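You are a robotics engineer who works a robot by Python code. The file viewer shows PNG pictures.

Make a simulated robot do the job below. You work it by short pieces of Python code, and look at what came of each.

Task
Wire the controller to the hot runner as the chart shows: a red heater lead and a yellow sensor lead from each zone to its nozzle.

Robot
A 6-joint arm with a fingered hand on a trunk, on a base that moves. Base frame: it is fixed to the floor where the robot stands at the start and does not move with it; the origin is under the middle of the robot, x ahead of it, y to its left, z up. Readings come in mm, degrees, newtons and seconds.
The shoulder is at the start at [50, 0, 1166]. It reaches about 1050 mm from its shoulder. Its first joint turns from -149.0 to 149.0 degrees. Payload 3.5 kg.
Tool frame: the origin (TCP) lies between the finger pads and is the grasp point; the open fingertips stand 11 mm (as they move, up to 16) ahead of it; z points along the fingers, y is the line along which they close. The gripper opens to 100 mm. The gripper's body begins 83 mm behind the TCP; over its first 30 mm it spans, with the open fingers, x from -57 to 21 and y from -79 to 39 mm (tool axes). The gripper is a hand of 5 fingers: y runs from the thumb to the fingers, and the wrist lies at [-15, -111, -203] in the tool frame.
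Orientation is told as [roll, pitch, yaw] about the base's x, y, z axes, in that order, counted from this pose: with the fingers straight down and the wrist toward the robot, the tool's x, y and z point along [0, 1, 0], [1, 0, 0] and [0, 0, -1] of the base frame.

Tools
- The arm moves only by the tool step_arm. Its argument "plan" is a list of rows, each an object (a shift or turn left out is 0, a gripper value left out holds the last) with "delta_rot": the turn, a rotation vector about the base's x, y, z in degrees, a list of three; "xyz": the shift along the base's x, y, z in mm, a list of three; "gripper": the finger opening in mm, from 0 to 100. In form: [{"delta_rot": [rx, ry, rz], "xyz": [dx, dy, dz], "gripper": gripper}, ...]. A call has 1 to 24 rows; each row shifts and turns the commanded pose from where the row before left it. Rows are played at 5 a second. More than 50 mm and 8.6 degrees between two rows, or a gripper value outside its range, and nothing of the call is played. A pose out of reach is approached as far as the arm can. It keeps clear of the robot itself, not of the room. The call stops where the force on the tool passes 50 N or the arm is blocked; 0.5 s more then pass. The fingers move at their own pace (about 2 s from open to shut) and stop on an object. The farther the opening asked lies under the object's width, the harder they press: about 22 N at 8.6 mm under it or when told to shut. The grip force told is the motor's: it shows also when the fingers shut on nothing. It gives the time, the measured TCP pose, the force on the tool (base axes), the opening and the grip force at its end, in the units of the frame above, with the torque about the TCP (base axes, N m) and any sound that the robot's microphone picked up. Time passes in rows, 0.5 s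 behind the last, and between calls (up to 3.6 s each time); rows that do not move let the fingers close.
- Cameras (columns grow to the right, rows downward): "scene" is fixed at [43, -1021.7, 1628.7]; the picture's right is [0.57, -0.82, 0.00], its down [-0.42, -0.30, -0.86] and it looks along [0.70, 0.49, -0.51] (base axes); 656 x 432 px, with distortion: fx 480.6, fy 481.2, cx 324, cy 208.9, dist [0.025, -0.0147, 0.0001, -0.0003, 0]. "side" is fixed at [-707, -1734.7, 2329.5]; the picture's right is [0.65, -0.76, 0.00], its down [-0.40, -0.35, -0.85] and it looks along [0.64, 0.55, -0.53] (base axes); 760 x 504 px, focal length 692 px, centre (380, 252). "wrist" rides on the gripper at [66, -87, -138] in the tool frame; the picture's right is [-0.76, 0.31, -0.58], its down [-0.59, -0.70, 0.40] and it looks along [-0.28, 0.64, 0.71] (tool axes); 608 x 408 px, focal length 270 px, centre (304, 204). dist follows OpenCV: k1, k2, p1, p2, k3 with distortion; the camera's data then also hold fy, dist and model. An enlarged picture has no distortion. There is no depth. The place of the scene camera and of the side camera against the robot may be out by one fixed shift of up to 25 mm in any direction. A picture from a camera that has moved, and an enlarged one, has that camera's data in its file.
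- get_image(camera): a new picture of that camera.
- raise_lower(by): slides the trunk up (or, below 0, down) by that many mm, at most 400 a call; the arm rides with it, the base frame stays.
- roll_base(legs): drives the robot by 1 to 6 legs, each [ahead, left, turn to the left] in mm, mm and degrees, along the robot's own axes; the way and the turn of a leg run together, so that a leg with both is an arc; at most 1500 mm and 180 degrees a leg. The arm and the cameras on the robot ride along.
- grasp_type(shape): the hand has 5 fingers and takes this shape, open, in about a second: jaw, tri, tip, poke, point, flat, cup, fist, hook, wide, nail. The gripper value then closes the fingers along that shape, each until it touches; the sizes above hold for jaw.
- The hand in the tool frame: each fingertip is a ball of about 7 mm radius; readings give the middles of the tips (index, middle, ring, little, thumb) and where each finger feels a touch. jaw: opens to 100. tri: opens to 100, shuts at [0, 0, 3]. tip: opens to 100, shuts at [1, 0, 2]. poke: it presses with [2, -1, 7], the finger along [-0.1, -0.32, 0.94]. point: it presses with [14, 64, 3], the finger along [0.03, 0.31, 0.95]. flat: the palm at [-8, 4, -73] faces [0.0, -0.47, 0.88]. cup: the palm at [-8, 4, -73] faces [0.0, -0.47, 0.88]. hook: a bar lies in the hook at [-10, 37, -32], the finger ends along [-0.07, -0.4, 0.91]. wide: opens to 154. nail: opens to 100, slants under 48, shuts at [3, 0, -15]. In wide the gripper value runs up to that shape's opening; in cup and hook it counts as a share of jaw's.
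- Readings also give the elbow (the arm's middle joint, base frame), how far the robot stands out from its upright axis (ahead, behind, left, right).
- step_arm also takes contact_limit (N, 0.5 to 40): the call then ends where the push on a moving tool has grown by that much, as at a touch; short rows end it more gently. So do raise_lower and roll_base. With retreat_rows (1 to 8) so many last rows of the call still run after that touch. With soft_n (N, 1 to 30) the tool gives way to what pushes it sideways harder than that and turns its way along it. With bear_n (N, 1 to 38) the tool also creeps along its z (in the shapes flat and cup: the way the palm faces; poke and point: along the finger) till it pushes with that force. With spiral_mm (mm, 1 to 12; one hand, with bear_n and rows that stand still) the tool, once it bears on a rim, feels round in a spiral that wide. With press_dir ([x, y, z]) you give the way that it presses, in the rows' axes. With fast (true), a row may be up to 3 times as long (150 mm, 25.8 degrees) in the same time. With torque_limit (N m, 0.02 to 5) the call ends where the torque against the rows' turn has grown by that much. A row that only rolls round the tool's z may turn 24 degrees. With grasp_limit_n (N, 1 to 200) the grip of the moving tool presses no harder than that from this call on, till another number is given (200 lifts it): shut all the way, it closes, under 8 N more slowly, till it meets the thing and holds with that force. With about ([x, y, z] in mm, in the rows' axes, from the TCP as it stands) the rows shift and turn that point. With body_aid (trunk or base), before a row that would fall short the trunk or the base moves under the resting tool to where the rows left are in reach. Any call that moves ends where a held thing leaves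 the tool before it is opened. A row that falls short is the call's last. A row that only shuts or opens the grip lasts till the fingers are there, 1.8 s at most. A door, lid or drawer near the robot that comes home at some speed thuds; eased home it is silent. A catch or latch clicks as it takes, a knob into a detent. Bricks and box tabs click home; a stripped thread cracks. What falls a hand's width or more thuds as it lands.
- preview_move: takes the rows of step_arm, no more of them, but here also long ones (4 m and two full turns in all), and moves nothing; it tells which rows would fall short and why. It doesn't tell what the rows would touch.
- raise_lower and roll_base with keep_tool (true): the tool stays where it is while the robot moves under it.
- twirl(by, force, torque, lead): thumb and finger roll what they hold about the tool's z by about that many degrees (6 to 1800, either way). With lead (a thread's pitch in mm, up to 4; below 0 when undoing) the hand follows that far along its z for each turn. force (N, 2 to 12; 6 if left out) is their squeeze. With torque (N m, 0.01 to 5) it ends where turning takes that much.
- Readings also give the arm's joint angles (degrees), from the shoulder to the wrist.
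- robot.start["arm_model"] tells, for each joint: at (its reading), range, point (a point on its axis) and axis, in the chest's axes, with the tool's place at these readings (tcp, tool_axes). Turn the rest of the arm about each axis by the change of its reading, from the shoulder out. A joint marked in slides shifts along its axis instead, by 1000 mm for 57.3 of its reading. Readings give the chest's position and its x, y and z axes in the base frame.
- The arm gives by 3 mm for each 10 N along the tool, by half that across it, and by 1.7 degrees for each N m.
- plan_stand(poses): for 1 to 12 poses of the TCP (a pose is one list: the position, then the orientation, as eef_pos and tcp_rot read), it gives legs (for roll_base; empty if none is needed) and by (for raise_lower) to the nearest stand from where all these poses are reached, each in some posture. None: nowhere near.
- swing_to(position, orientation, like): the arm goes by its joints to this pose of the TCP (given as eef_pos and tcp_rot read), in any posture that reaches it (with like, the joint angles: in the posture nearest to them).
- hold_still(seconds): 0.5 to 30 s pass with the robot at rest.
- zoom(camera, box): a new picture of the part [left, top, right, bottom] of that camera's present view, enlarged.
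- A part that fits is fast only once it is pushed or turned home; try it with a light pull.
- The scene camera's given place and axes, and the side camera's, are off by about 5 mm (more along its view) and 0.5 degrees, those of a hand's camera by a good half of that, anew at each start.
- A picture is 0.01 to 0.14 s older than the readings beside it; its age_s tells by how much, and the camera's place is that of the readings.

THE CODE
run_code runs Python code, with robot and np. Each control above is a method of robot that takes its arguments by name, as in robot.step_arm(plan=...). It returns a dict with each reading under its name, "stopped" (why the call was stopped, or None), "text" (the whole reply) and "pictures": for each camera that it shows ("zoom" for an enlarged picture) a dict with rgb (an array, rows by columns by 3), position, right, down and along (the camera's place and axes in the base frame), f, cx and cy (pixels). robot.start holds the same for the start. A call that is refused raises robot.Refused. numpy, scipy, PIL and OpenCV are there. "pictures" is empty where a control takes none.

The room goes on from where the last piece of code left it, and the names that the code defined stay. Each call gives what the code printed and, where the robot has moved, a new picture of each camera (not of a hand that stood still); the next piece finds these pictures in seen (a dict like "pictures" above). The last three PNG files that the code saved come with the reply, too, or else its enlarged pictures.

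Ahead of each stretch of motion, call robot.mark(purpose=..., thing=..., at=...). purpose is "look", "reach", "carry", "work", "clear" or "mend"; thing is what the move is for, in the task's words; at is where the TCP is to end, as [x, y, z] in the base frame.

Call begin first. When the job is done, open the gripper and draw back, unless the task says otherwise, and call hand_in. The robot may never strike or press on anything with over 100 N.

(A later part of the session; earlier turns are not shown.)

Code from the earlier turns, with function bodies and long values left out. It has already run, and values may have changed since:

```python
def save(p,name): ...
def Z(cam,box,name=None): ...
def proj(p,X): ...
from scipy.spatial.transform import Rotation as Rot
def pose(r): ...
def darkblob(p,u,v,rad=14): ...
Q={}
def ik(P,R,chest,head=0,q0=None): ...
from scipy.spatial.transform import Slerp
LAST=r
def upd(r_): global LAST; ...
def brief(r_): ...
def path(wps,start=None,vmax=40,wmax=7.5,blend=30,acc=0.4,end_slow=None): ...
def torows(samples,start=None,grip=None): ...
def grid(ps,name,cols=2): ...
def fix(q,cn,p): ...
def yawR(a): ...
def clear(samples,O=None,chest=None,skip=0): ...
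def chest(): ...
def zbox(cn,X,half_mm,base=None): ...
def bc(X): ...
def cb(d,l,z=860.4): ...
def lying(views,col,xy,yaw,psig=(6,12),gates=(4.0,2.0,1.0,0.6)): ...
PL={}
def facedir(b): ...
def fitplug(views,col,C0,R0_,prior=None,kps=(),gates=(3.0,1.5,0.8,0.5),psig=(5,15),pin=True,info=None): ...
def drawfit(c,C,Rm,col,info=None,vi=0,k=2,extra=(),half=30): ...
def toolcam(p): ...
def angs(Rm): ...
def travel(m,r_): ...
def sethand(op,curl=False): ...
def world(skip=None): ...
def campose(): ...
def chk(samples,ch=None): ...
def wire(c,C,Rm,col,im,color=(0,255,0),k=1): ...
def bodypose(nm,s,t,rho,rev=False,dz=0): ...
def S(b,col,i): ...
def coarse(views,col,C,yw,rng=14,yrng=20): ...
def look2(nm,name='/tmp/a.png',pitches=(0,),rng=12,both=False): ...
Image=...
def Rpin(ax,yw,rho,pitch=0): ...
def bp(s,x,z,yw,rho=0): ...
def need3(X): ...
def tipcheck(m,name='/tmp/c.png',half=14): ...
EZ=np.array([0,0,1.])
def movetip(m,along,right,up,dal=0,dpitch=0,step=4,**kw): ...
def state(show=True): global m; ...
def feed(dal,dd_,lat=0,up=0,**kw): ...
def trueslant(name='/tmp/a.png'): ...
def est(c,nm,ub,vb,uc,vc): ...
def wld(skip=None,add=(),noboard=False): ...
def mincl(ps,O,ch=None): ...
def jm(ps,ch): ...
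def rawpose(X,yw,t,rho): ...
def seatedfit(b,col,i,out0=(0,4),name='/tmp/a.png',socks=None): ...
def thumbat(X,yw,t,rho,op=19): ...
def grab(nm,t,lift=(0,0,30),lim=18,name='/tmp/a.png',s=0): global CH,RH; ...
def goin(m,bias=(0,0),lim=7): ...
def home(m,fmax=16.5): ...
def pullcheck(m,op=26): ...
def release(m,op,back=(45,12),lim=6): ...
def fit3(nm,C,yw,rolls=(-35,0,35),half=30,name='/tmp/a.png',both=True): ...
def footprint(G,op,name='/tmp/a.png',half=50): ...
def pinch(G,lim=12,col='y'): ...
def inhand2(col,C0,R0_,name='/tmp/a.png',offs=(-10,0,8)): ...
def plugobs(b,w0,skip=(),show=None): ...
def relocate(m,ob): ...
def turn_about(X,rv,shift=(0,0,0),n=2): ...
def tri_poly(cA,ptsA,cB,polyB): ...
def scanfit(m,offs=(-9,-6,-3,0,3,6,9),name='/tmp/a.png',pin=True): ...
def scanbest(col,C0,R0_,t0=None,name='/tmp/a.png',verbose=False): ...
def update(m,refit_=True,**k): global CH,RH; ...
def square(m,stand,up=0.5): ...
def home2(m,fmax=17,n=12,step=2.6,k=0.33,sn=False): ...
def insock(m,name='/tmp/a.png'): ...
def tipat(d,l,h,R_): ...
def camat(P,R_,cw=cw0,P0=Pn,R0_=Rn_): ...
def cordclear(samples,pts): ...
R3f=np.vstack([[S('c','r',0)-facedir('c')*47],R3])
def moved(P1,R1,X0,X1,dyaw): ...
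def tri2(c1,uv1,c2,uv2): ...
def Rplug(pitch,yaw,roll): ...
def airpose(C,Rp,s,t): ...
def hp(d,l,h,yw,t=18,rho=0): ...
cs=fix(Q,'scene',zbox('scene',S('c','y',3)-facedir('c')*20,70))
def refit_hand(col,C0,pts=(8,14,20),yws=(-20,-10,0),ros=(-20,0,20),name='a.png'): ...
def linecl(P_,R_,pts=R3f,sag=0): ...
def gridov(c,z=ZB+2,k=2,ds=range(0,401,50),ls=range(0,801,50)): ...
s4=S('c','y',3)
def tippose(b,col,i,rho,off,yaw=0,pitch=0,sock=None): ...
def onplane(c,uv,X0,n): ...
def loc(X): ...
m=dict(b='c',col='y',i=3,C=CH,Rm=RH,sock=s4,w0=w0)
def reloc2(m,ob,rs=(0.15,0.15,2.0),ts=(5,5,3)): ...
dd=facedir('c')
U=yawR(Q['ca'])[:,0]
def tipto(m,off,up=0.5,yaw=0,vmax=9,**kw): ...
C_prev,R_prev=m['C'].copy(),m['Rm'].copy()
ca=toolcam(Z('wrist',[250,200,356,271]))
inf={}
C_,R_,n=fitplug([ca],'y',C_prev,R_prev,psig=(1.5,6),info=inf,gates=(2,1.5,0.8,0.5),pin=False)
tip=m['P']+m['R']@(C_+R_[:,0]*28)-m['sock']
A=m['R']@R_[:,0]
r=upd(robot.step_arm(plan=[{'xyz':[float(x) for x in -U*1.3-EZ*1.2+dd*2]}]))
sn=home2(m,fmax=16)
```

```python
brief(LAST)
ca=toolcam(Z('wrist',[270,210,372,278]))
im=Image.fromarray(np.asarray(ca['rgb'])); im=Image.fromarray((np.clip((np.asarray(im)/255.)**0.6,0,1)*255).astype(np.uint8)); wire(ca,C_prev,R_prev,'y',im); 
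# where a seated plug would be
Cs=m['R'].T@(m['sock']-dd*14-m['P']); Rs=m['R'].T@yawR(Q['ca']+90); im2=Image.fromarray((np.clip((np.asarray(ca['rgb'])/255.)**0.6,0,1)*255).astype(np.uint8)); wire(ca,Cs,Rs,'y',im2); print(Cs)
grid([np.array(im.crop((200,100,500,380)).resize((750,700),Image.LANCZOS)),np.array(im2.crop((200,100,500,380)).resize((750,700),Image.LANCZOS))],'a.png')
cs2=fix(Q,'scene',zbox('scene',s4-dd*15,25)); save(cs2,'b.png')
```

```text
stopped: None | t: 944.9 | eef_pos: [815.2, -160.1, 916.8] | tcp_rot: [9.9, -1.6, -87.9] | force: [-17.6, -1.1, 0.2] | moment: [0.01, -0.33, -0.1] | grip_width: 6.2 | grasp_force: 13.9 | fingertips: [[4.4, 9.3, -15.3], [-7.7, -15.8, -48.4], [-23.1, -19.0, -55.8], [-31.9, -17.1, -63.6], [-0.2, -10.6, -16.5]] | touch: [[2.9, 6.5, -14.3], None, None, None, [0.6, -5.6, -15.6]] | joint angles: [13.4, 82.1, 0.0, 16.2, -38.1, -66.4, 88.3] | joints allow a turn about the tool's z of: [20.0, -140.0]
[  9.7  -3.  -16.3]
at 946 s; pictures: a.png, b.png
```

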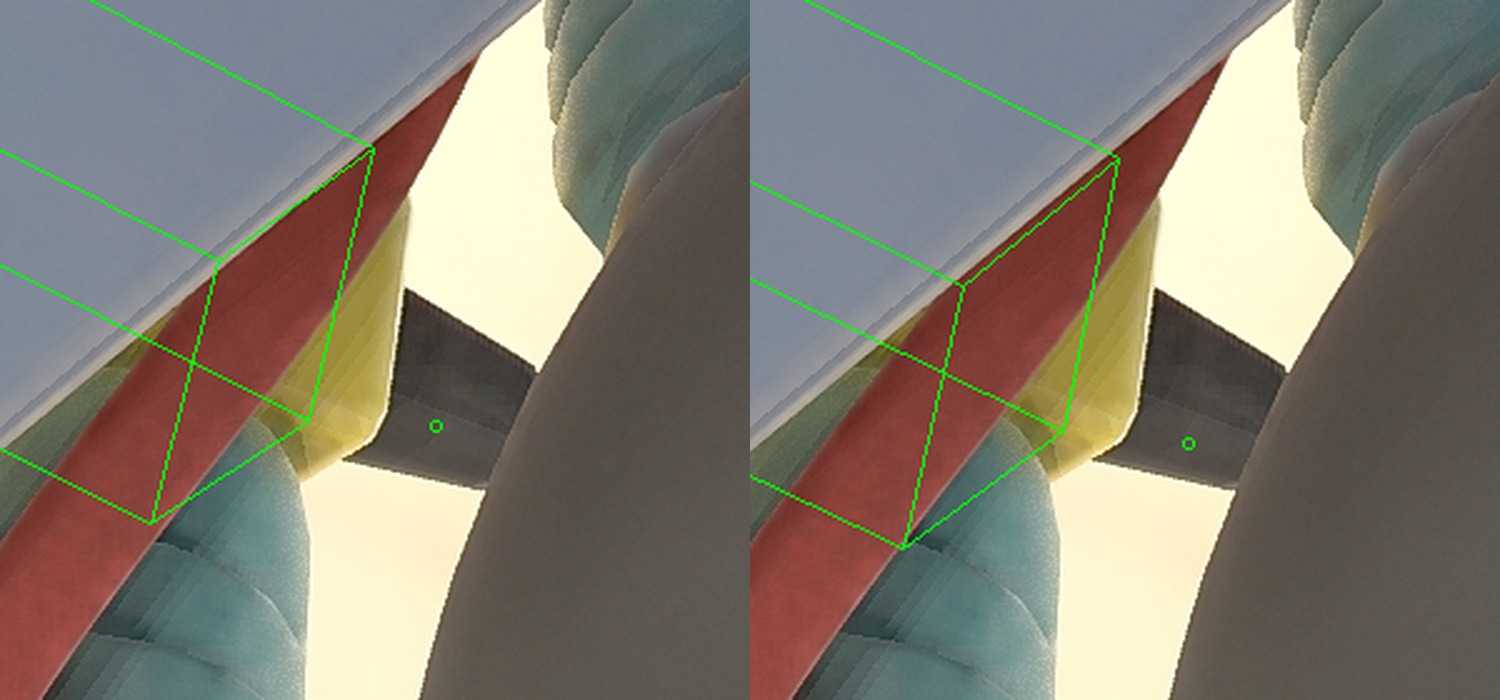

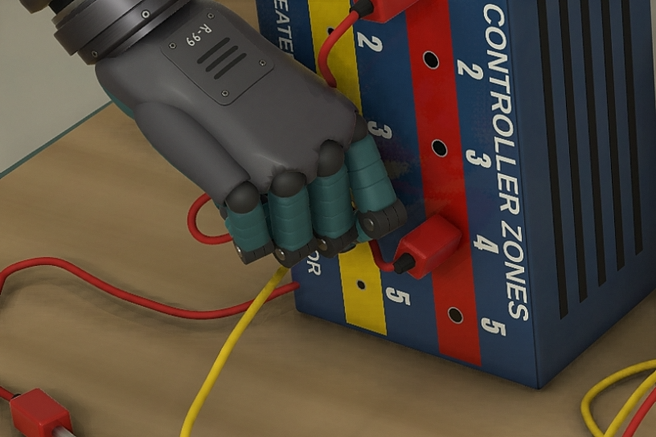

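```python
r=upd(robot.step_arm(plan=turn_about(m['sock'],[0,0,-5],shift=-dd*0.5))); F=np.array(r['force']); print(np.round([F@dd,F@U,F[2]],1),r['moment'],r.get('heard'),r['fingertips'][0],r['fingertips'][4],round(travel(m,r),1))
update(m,refit_=False)
def rearview(m,name='a.png'):
    dd=facedir(m['b']); ca=toolcam(Z('wrist',[270,210,372,278])); Cs=m['R'].T@(m['sock']-dd*14-m['P']); Rs=m['R'].T@yawR(Q[m['b']+'a']+90)
    im2=Image.fromarray((np.clip((np.asarray(ca['rgb'])/255.)**0.6,0,1)*255).astype(np.uint8)); wire(ca,Cs,Rs,m['col'],im2); print(Cs.round(1))
    im2.crop((150,80,500,380)).resize((875,750),Image.LANCZOS).save(name)
rearview(m)
```

```text
[-13.8   0.7  -0.6] [0.03, -0.24, -0.09] None [4.0, 11.6, -14.7] [-0.2, -10.6, -16.5] 14.9
tip-socket along,right,up [14.35, 2.42, 0.12] axis right,up [4.8 1.2]
[  8.8  -1.2 -15.9]
at 946 s; pictures: scene, wrist, side, a.png
```

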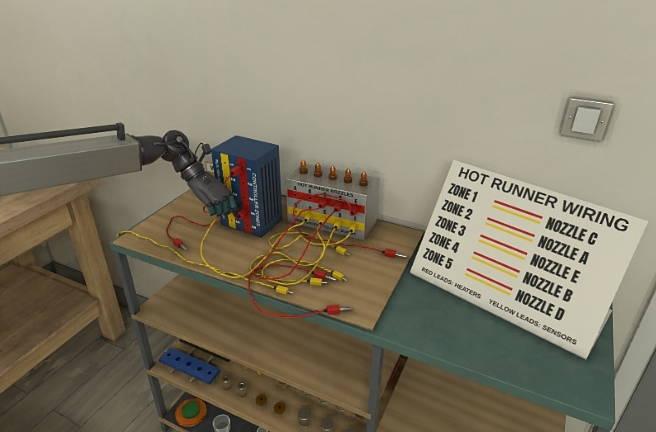

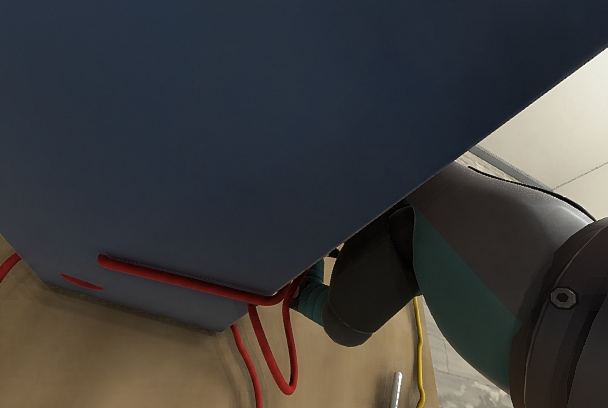

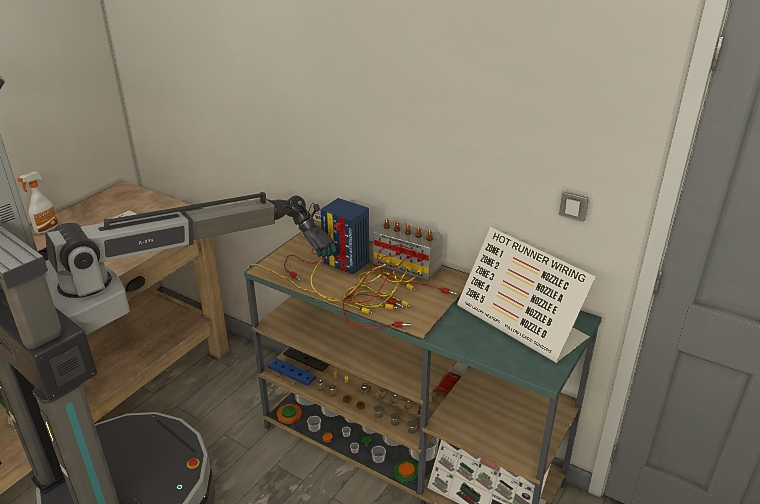

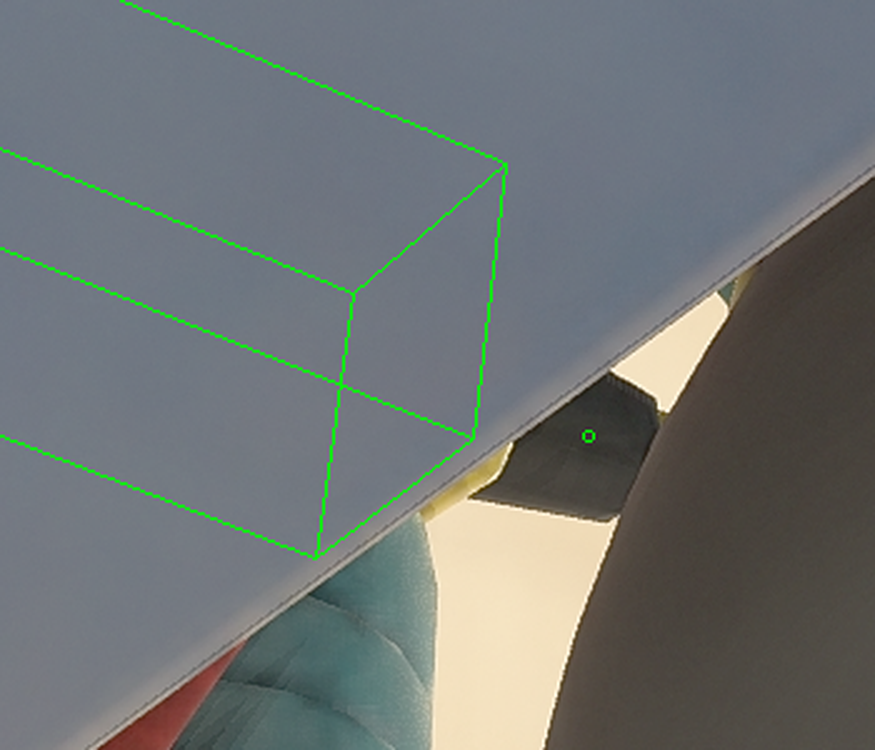

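```python
sn=home2(m,fmax=17,n=4); print(sn, LAST['fingertips'][0],LAST['fingertips'][4])
update(m,refit_=False); rearview(m)
```

```text
depth 15.8 F along,right,up [-17.4, 0.2, 0.4] [0.06, -0.29, -0.06] None
depth 15.8 F along,right,up [-16.1, 0.7, 0.6] [0.04, -0.34, -0.05] None
depth 15.9 F along,right,up [-16.4, -0.2, 1.3] [0.03, -0.29, -0.07] None
depth 17.0 F along,right,up [-18.1, 0.7, -0.3] [0.05, -0.31, -0.09] None
False [4.0, 11.6, -14.7] [-0.6, -10.6, -16.1]
tip-socket along,right,up [15.79, 3.16, 1.48] axis right,up [4.9 1.2]
[  7.   -1.7 -14.8]
at 948 s; pictures: scene, wrist, side, a.png
```

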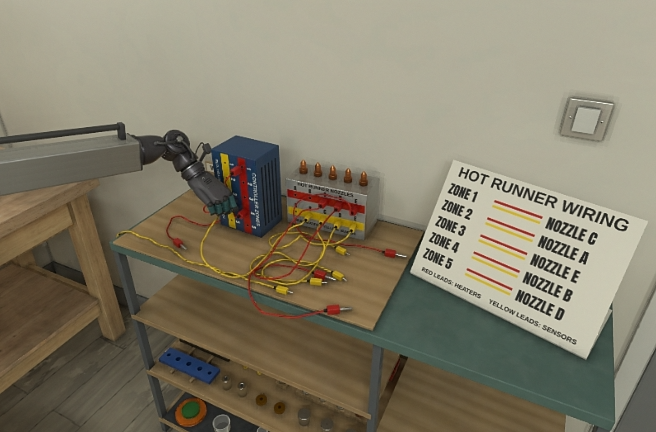

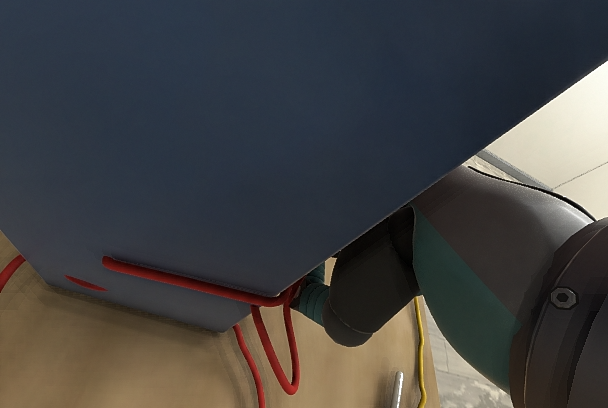

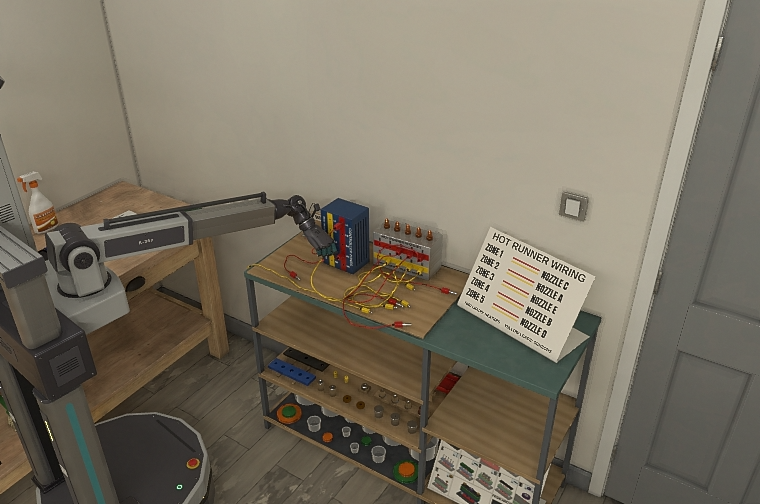

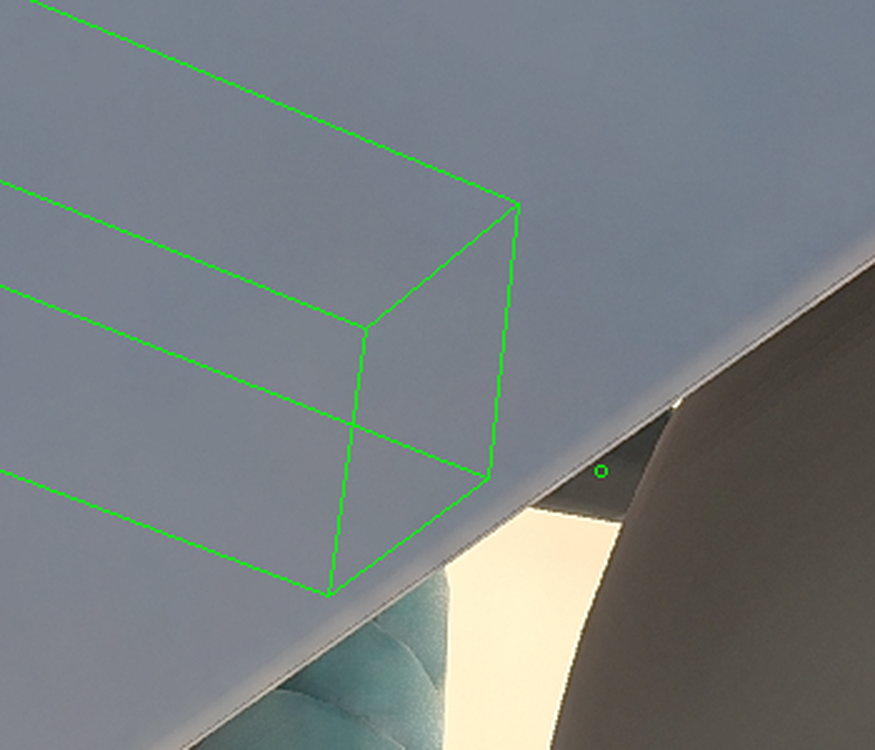

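```python
cs3=fix(Q,'scene',zbox('scene',s4-dd*15,25))
for k in [('r',1),('r',2),('r',4),('y',4)]:
    o=[]
    for c in (cs,cs2,cs3):
        u,v=proj(c,S('c',*k)); ub,vb,_=darkblob(c,u+4,v+1,rad=16); o.append(np.round([ub-u,vb-v],1))
    print(k,o)
print(proj(cs3,s4+dd)-proj(cs3,s4)); save(cs3,'b.png')
```

```text
('r', 1) [array([ 6.2, -0.7]), array([ 6.9, -1.1]), array([ 6.8, -1.3])]
('r', 2) [array([ 6.1, -0.8]), array([ 6.7, -1.2]), array([ 6.6, -1.4])]
('r', 4) [array([ 5.8, -0.9]), array([ 6.3, -1.3]), array([ 6.2, -1.5])]
('y', 4) [array([4.1, 0.5]), array([4.9, 0.1]), array([ 4.9, -0.2])]
[ 1.3 -1. ]
at 948 s; pictures: b.png
```

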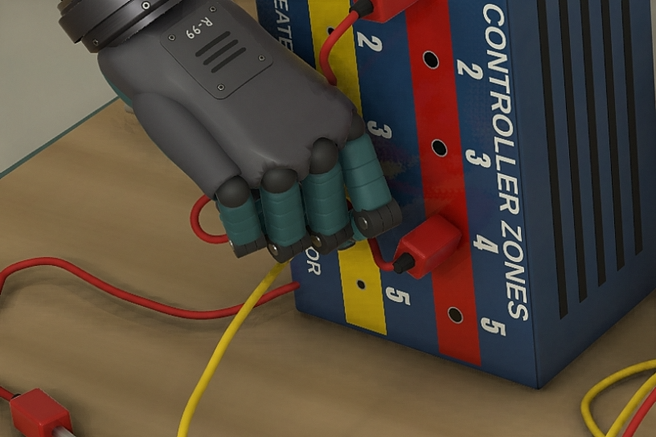

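```python
for v in (-U*1.2-EZ*1.0, -U*0.8+dd*0.8):
    r=upd(robot.step_arm(plan=[{'xyz':[float(x) for x in v]}])); F=np.array(r['force']); print(np.round([F@dd,F@U,F[2]],1),r['moment'],r.get('heard'),r['fingertips'][0],r['fingertips'][4],round(travel(m,r),1))
    if r.get('heard'): break
update(m,refit_=False); rearview(m)
```

```text
[-14.5   1.9   0.9] [0.08, -0.28, -0.15] None [4.0, 11.6, -14.7] [-0.6, -10.6, -16.1] 17.5
[-15.1   3.    0.4] [0.08, -0.3, -0.11] None [4.0, 11.6, -14.7] [-0.6, -10.6, -16.1] 17.7
tip-socket along,right,up [17.03, 2.87, 0.56] axis right,up [4.9 1.2]
[  6.   -1.2 -15.9]
at 949 s; pictures: scene, wrist, side, a.png
```

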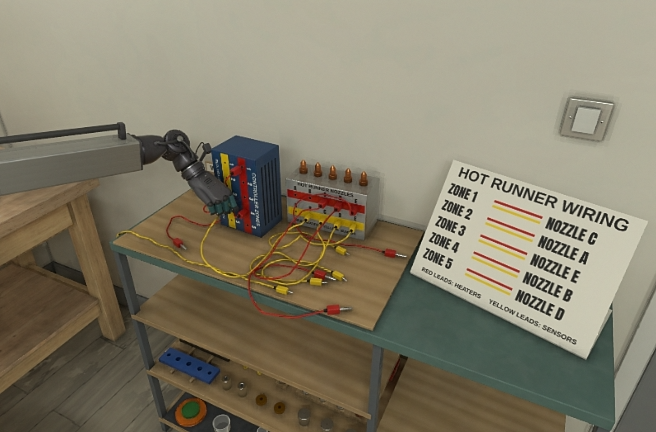

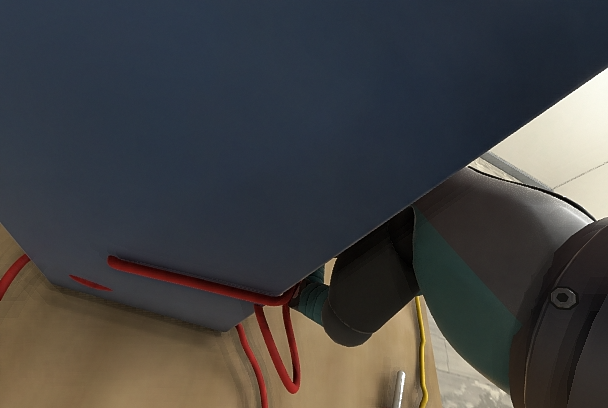

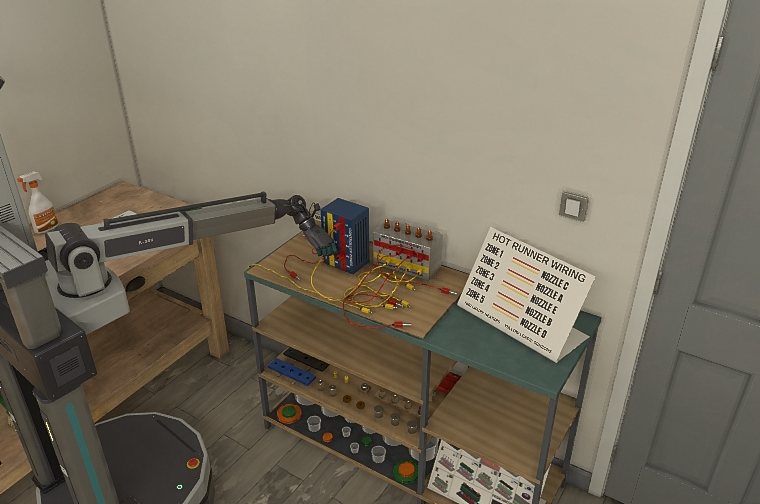

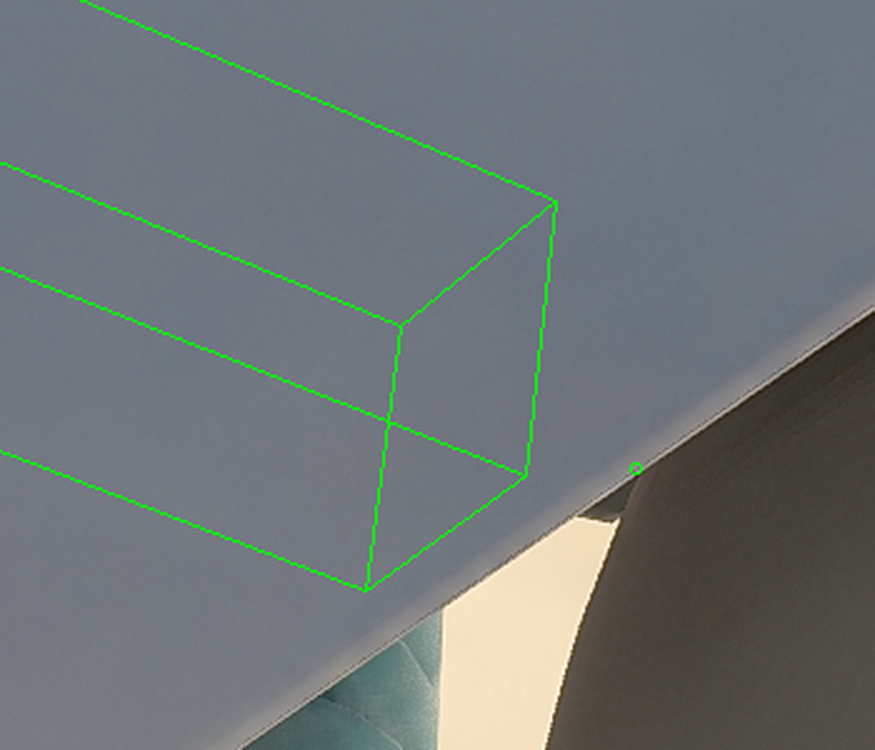

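```python
for v in (U*0.5+dd*1.4, dd*1.0):
    r=upd(robot.step_arm(plan=[{'xyz':[float(x) for x in v]}])); F=np.array(r['force']); print(np.round([F@dd,F@U,F[2]],1),r['moment'],r.get('heard'),r['fingertips'][0],r['fingertips'][4],round(travel(m,r),1))
    if r.get('heard') or F@dd<-18.5: break
update(m,refit_=False); rearview(m)
cs3=fix(Q,'scene',zbox('scene',s4-dd*15,25))
for k in [('r',1),('r',4),('y',4)]:
    u,v=proj(cs3,S('c',*k)); ub,vb,_=darkblob(cs3,u+4,v+1,rad=16); print(k,np.round([ub-u,vb-v],1))
```

```text
[-15.4   1.8   0.4] [0.06, -0.29, -0.16] snap [4.0, 11.6, -14.7] [-0.1, -11.3, -16.6] 18.1
tip-socket along,right,up [19.17, 2.55, 0.02] axis right,up [4.9 1.1]
[  4.1  -0.5 -16.7]
('r', 1) [ 6.8 -2.1]
('r', 4) [ 6.2 -2.4]
('y', 4) [ 5.1 -1.2]
at 950 s; pictures: scene, wrist, side, a.png
```

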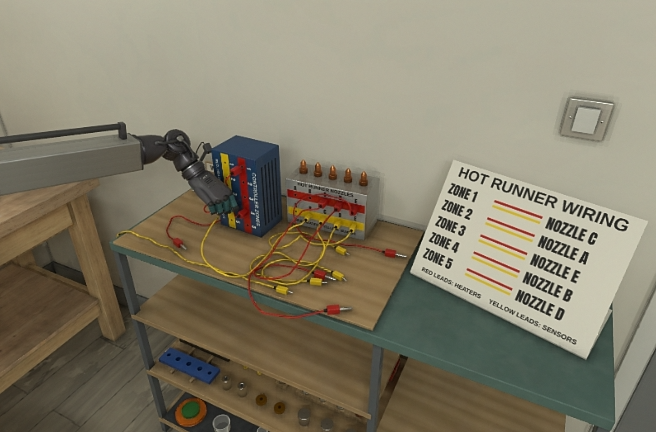

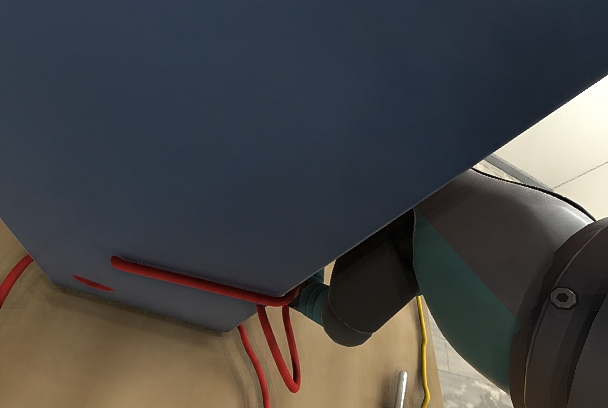

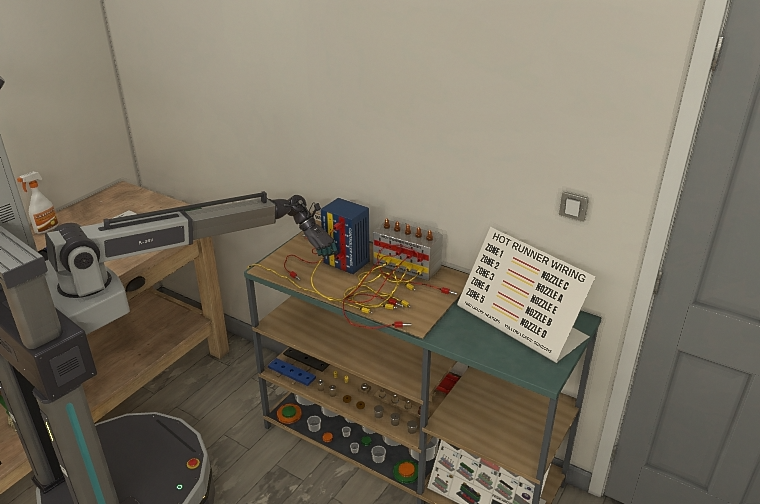

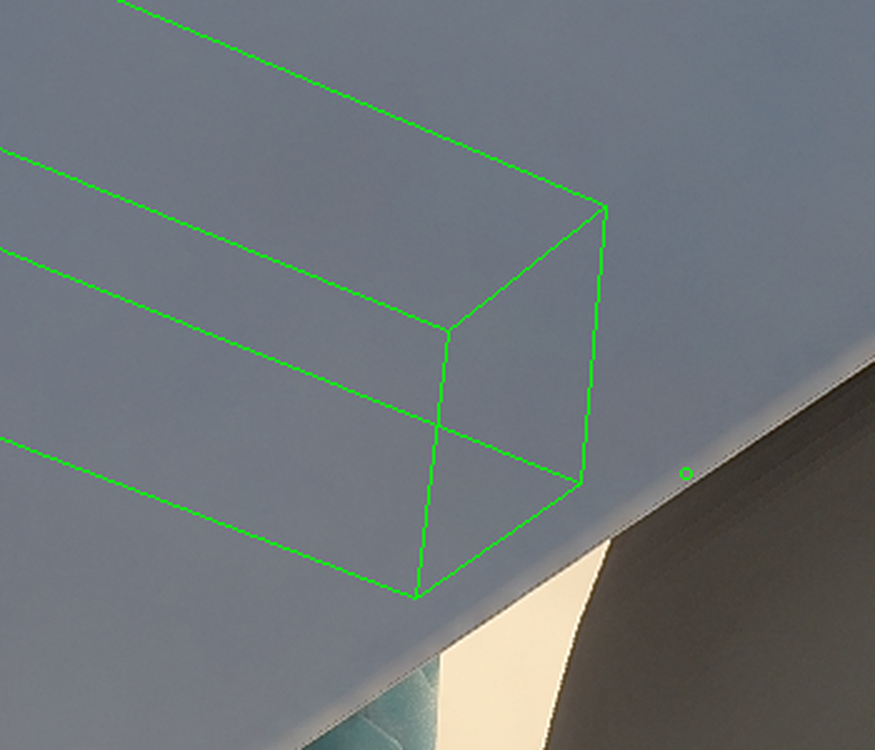

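```python
r=upd(robot.step_arm(plan=[{'xyz':[float(x) for x in dd*1.2+U*0.5]}])); print(r['force'])
f=pullcheck(m)
r=release(m,22,back=(60,14))
z1=zbox('scene',s4-dd*15,60); save(z1,'s.png')
```

```text
[-16.0, -2.6, 0.6]
pull 2.4 depth 19.1 -> 16.4 [2.6, -1.7, 0.4] None
back [803.4, -158.0, 925.2] [-0.9, 0.6, -0.2] stopped in row 4: the held thing left the tool; the commanded pose is now the measured one
at 954 s; pictures: scene, wrist, side, s.png
```

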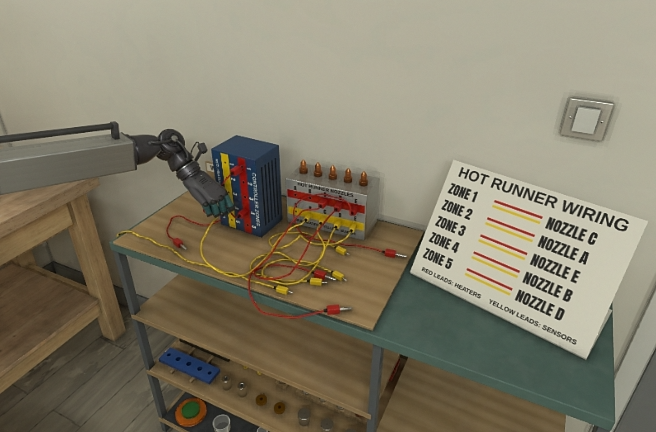

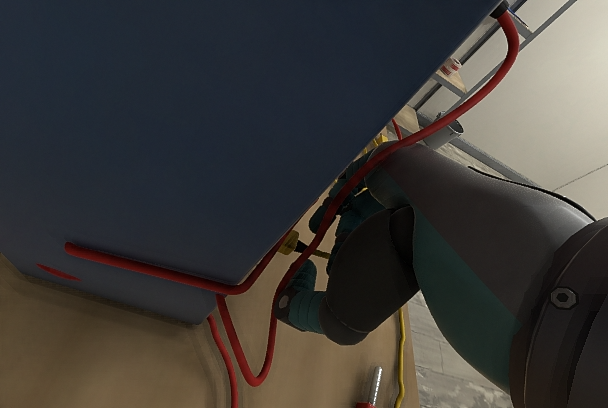

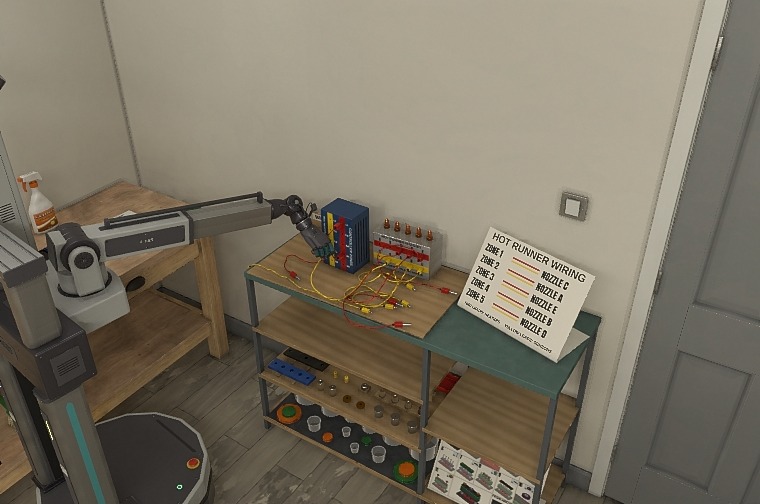

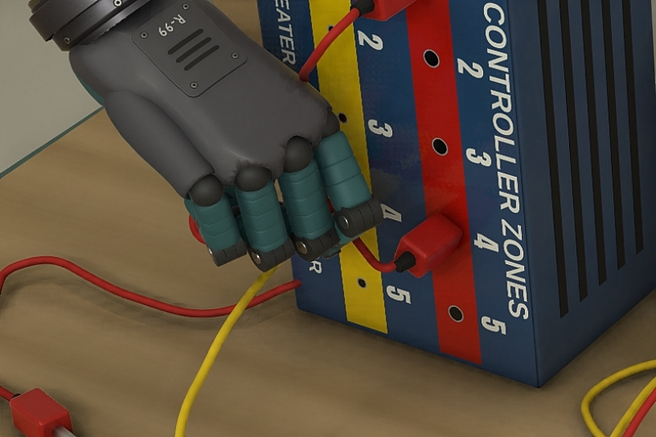

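```python
cs=fix(Q,'scene',zbox('scene',cb(72,168,868),25)); save(cs,'a.png')
C,yw=coarse([cs],'r',cb(72,168,868.1),-95,rng=20,yrng=25); C,yw,n=lying([cs],'r',C[:2],yw); print(C,bc(C),yw,n); PL['Rr4']=(C,yw)
im=Image.fromarray(np.asarray(cs['rgb'])); wire(cs,C,yawR(yw),'r',im); im.save('a.png')
sethand(27); ch=np.array(LAST['chest position'])
for dy in (0,8,16,24):
    for t_,rho in ((13,3),(13,-4),(13,8),(6,3)):
        PL['Rr4']=(C,yw+dy); Gn=bodypose('Rr4',-5,t_,rho); ps=[Gn,(Gn[0]+[0,0,30],Gn[1])]
        print(dy,t_,rho,mincl(ps,wld('Rr4',noboard=True),ch),cordclear(ps,R3f)[0],jm(ps,ch),ik(*Gn,ch,0).round())
PL['Rr4']=(C,yw)
```

```text
[696.  -92.3 868.1] [ 60.2 181.3] -99.46233638033983 [(142, 33)]
0 13 3 (15.1, 'c', 15) 17.5 -37 [  13.   79.    0.   19.  -13. -112. -180.]
0 13 -4 (6.7, 'c', 15) 17.7 -6 [  13.   78.    0.   20.  -14. -119.  179.]
0 13 8 (25.0, 'c', 15) 22.6 -34 [  13.   79.    0.   18.  -13. -108. -179.]
0 6 3 (-2.5, 'c', 15) -0.4 -4 [  14.   79.    0.   19.   -8. -113.  176.]
8 13 3 (31.9, 'c', 15) 27.9 0 [  12.   79.    0.   18.  -17. -110.  173.]
8 13 -4 (19.7, 'c', 16) 26.2 -3 [  11.   78.    0.   20.  -19. -117.  171.]
8 13 8 (39.9, 'c', 15) 27.7 -1 [  12.   79.    0.   17.  -16. -106.  174.]
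8 6 3 (12.3, 'c', 15) 11.1 1 [  13.   79.    0.   19.  -12. -111.  169.]
16 13 3 (32.7, 'c', 16) 33.6 5 [  11.   78.    0.   18.  -21. -108.  166.]
16 13 -4 (15.0, 'c', 16) 32.7 0 [  10.   78.    0.   19.  -23. -114.  164.]
16 13 8 (40, '', 0) 33.5 5 [  11.   79.    0.   17.  -19. -104.  167.]
16 6 3 (27.5, 'c', 15) 23.3 3 [  12.   79.    0.   18.  -16. -109.  162.]
24 13 3 (32.1, 'c', 16) 39.8 7 [  10.   78.    0.   17.  -24. -105.  159.]
24 13 -4 (17.4, 'c', 16) 39.3 2 [   9.   77.    0.   18.  -27. -111.  158.]
24 13 8 (40, '', 0) 39.7 11 [  11.   79.    0.   16.  -22. -101.  160.]
24 6 3 (26.5, 'c', 16) 35.2 5 [  12.   79.    0.   17.  -20. -107.  155.]
at 954 s; pictures: a.png
```

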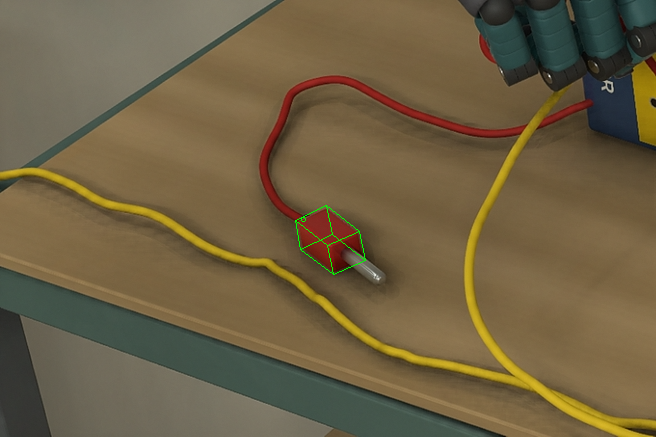

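```python
C,yw=PL['Rr4']; PL['Rr4']=(C,yw+15); Gn=bodypose('Rr4',-5,13,5); PL['Rr4']=(C,yw)
Hn=(Gn[0]+[0,0,32],Gn[1]); Hp=(Hn[0]-[90,0,0],Hn[1])
print(jm([Gn,Hn],ch+[90,0,0]),jm([Hp],ch))
P1,R1=pose(LAST); Rm_=Slerp([0,1],Rot.from_matrix([R1,Hp[1]]))
W=[(P1-dd*55+[0,0,14],R1),(P1-dd*130+[0,25,22],Rm_(0.35).as_matrix()),Hp]
sethand(29); sm=path(W,vmax=38,blend=25); print(len(sm),chk(sm),clear(sm[1:],world()),[cordclear([p],R3f)[0] for p in sm])
assert not chk(sm)
robot.mark(purpose='reach',thing='red heater plug (zone 2)',at=[float(x) for x in Gn[0]])
rows=torows(sm)
for i,row in enumerate(rows): row['gripper']=22 if i<3 else 29
r=upd(robot.step_arm(plan=rows)); brief(r); assert not r['stopped']
z1=zbox('scene',s4-dd*15,60); save(z1,'s.png')
```

```text
5 6
15 [] {'c': (32.5, 0, 16), 'board': (35.3, 13, 0), 'cy3b': (33.6, 0, 0)} [-7.8, -2.8, 9.4, 23.9, 38.6, 53.0, 60.8, 64.7, 69.6, 75.4, 81.6, 82.6, 84.2, 87.6, 90.0]
stopped: None | t: 957.5 | eef_pos: [605.8, -86.4, 885.4] | tcp_rot: [12.8, 4.9, -174.5] | force: [-0.4, -0.4, -0.9] | moment: [0.01, 0.04, 0.01] | grip_width: 29.5 | grasp_force: 0.0 | fingertips: [[3.5, 21.9, -12.6], [-9.9, -11.8, -33.0], [-23.4, -16.6, -41.0], [-33.7, -16.2, -49.1], [3.3, -21.3, -14.7]] | joint angles: [12.6, 79.5, 0.0, 12.3, -20.5, -107.3, 165.5] | joints allow a turn about the tool's z of: [0.0, -150.0]
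at 957 s; pictures: scene, wrist, side, s.png
```

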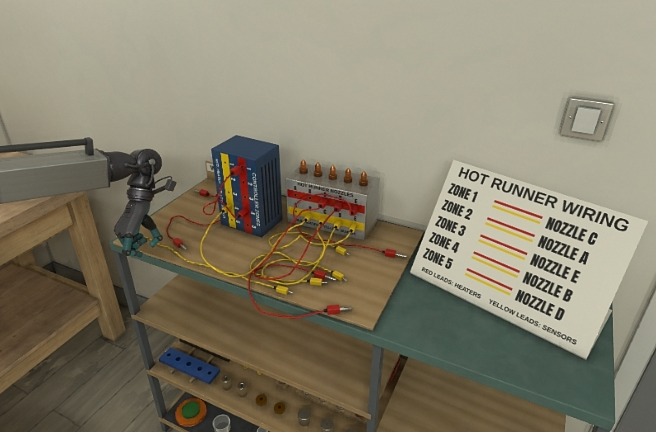

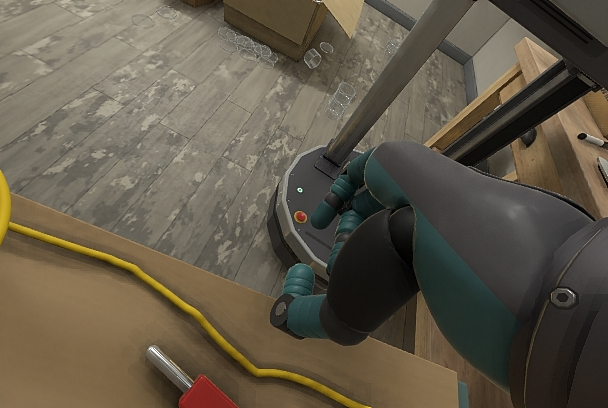

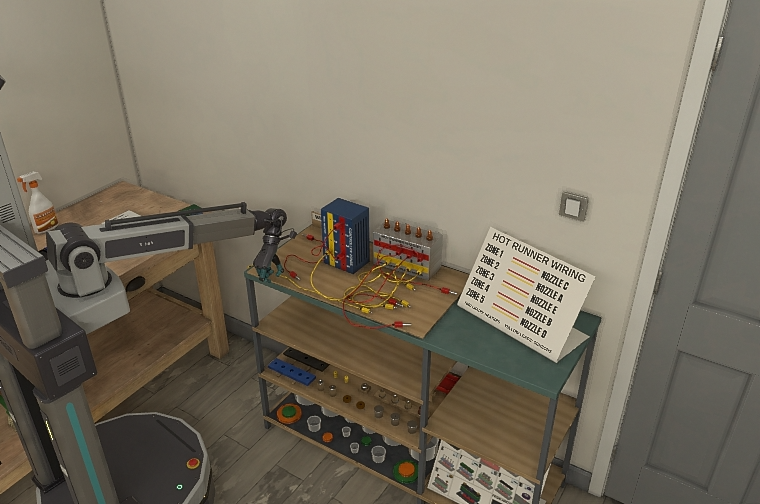

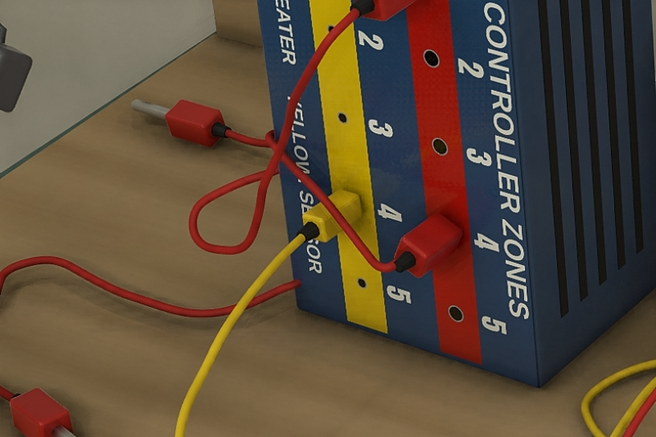

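```python
r=upd(robot.roll_base(legs=[[90,0,0]])); brief(r); print(chest())
C,yw,Rp=look2('Rr4','a.png'); 
PL['Rr4']=(C,yw+15); Gn=bodypose('Rr4',-5,13,5); PL['Rr4']=(C,yw); footprint(Gn,29,'b.png'); print(chk([Gn]),clear([Gn],world()))
```

```text
stopped: None | t: 959.0 | eef_pos: [698.5, -87.1, 884.2] | tcp_rot: [12.9, 4.9, -174.5] | force: [0.5, 0.1, -0.3] | moment: [0.02, -0.02, 0.01] | grip_width: 29.5 | grasp_force: 0.0 | fingertips: [[3.5, 21.9, -12.6], [-9.9, -11.8, -33.0], [-23.4, -16.6, -41.0], [-33.7, -16.2, -49.1], [3.3, -21.3, -14.7]] | joint angles: [12.7, 79.5, 0.0, 12.2, -20.5, -107.1, 165.4]
(array([  71.6,  131.9, 1213.9]), np.float64(-0.04010703910834209))
Rr4 was [696.  -92.3] -99.5 now [699.2 -90.8 868.1] pitch,yaw,roll [ -0.1 -99.8   0.3] [(358, 35)] 20.9
tip z 10.4
tip z 6.1
[] {'c': (35.3, 0, 16), 'board': (-0.4, 0, 3), 'Rr4': (2.0, 0, 5), 'Rr4b': (3.3, 0, 5), 'Rr4p': (16.2, 0, 3)}
at 959 s; pictures: scene, wrist, side, a.png, b.png
```

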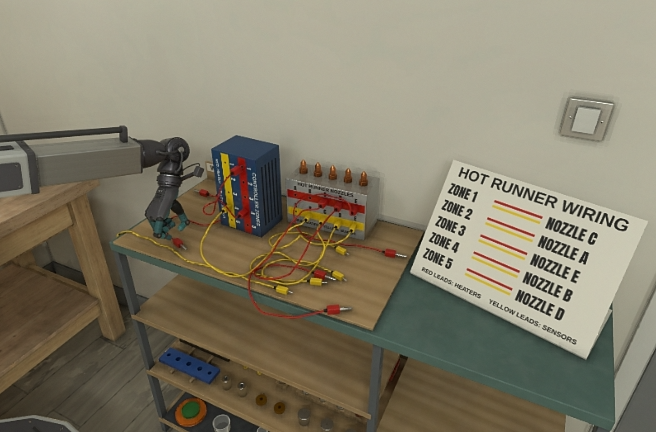

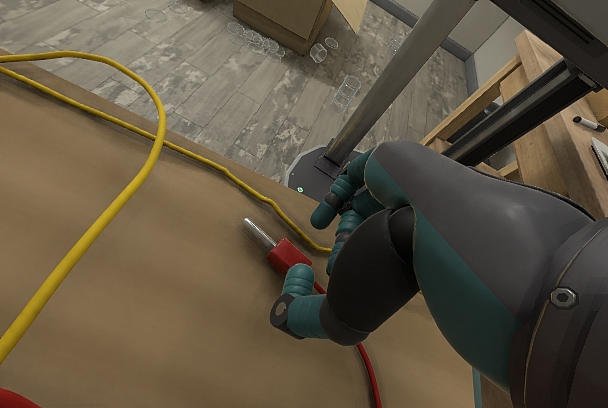

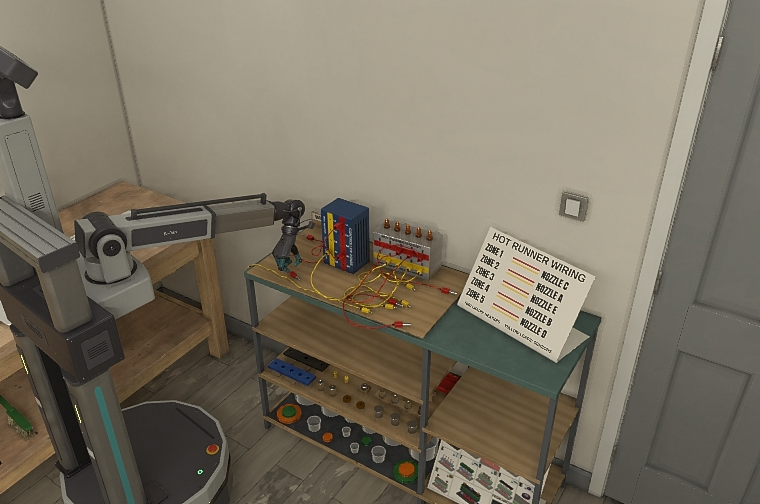

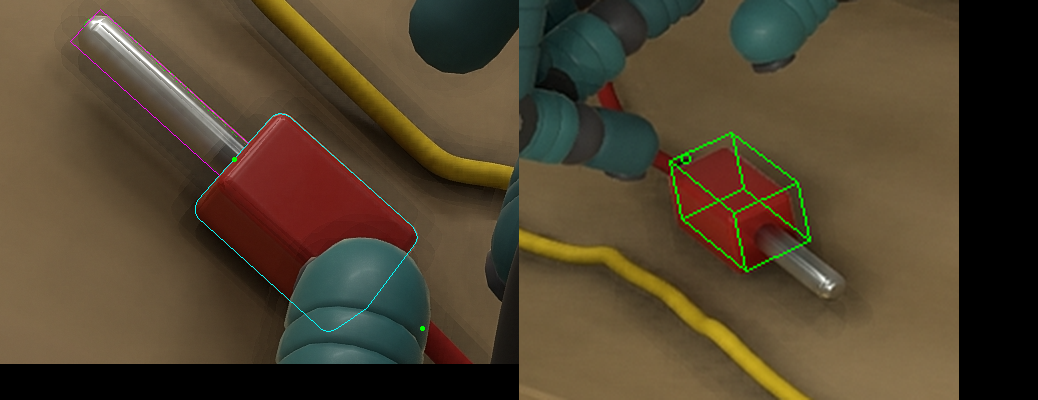

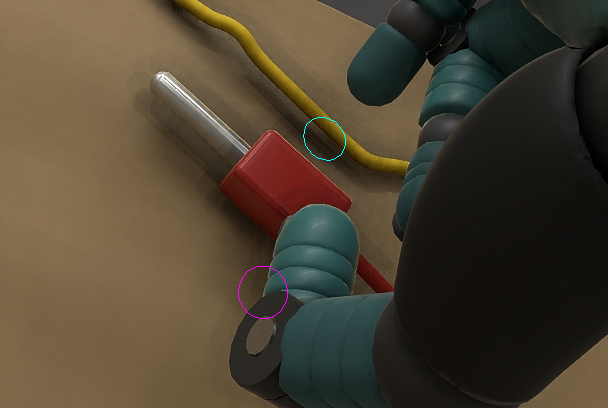

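```python
C,yw=PL['Rr4']; Cg=C-yawR(yw)[:,0]*5; yg=yw+13
PL['Rr4']=(Cg+yawR(yg)[:,1]*0.8,yg); Gn=bodypose('Rr4',0,13,4,dz=1.0); PL['Rr4']=(C,yw); sethand(26); print(chk([Gn]),clear([Gn],world()),jm([Gn],np.array(LAST['chest position'])))
Pc,Rc,Pn,Rn=campose(); sm=path([Gn],start=(Pc,Rc),vmax=9); rows=torows(sm,start=(Pc,Rc),grip=26)
r=upd(robot.step_arm(plan=rows)); print(r['eef_pos'],r['force'],r.get('touch'),r['grip_width'])
save(Z('wrist',[220,180,380,287]),'a.png')
```

```text
[] {'c': (31.8, 0, 16), 'board': (1.1, 0, 3), 'Rr4': (3.2, 0, 5), 'Rr4b': (4.4, 0, 5), 'Rr4p': (14.5, 0, 3)} 3
[699.9, -84.1, 854.9] [-0.8, -0.1, 2.3] [[-1.6, 19.7, -7.1], None, None, None, None] 26.4
at 961 s; pictures: scene, wrist, side, a.png
```

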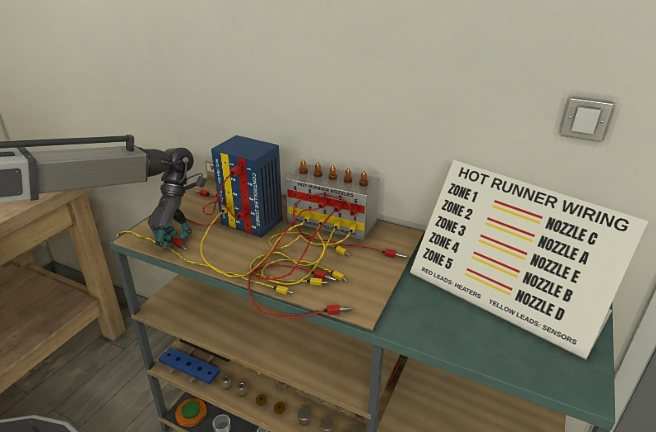

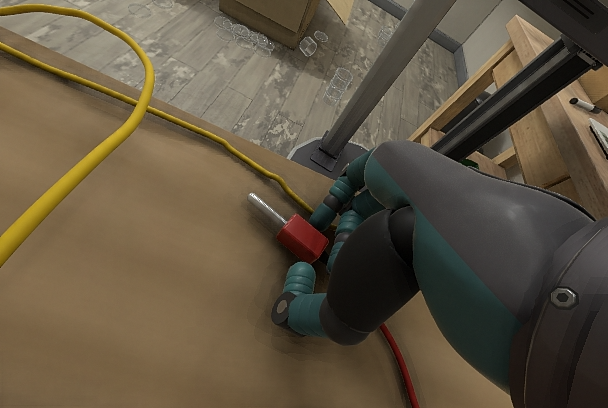

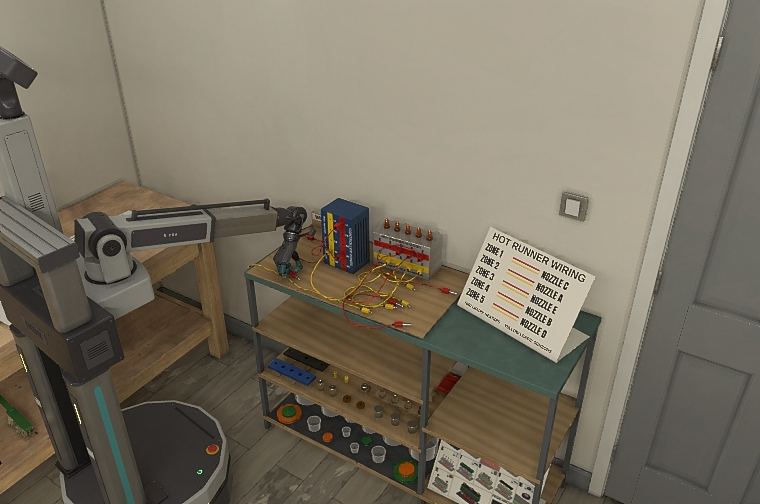

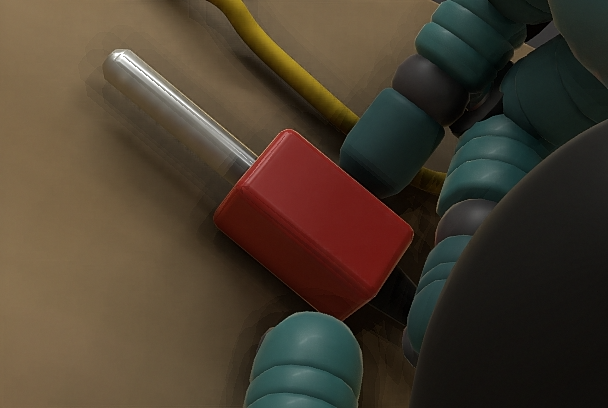

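```python
r=upd(robot.step_arm(plan=[{'xyz':[0,0,0.8]},{'gripper':0}],grasp_limit_n=14)); brief(r)
CH,RH=refit_hand('r',np.array([8.0,-0.5,-13]),pts=(10,16),yws=(-8,0,8),ros=(0,))
```

```text
stopped: None | t: 962.2 | eef_pos: [699.5, -83.9, 855.0] | tcp_rot: [13.0, 4.3, -177.0] | force: [-0.2, -0.5, 0.0] | moment: [0.01, 0.02, 0.01] | grip_width: 10.2 | grasp_force: 14.0 | fingertips: [[4.1, 12.0, -15.7], [-8.4, -15.4, -39.3], [-23.7, -18.1, -46.6], [-31.8, -17.4, -55.8], [2.6, -13.8, -15.3]] | touch: [[3.7, 8.3, -15.4], None, None, None, [0.7, -7.9, -14.1]] | joint angles: [12.5, 77.1, 0.0, 13.0, -19.4, -106.2, 168.7] | joints allow a turn about the tool's z of: [0.0, -150.0]
-33.2 [  7.9  -0.2 -11.7] [13.3  4.2 -7.1] [(457, 37)]
-33.1 [  7.9  -0.2 -11.7] [13.3  4.2 -7.1] [(458, 37)]
-33.1 [  7.9  -0.2 -11.7] [13.3  4.2 -7.1] [(458, 37)]
-33.0 [  7.9  -0.2 -11.7] [13.3  4.2 -7.1] [(457, 37)]
-32.8 [  7.9  -0.2 -11.7] [13.3  4.2 -7.1] [(457, 37)]
at 963 s; pictures: scene, wrist, side, a.png
```

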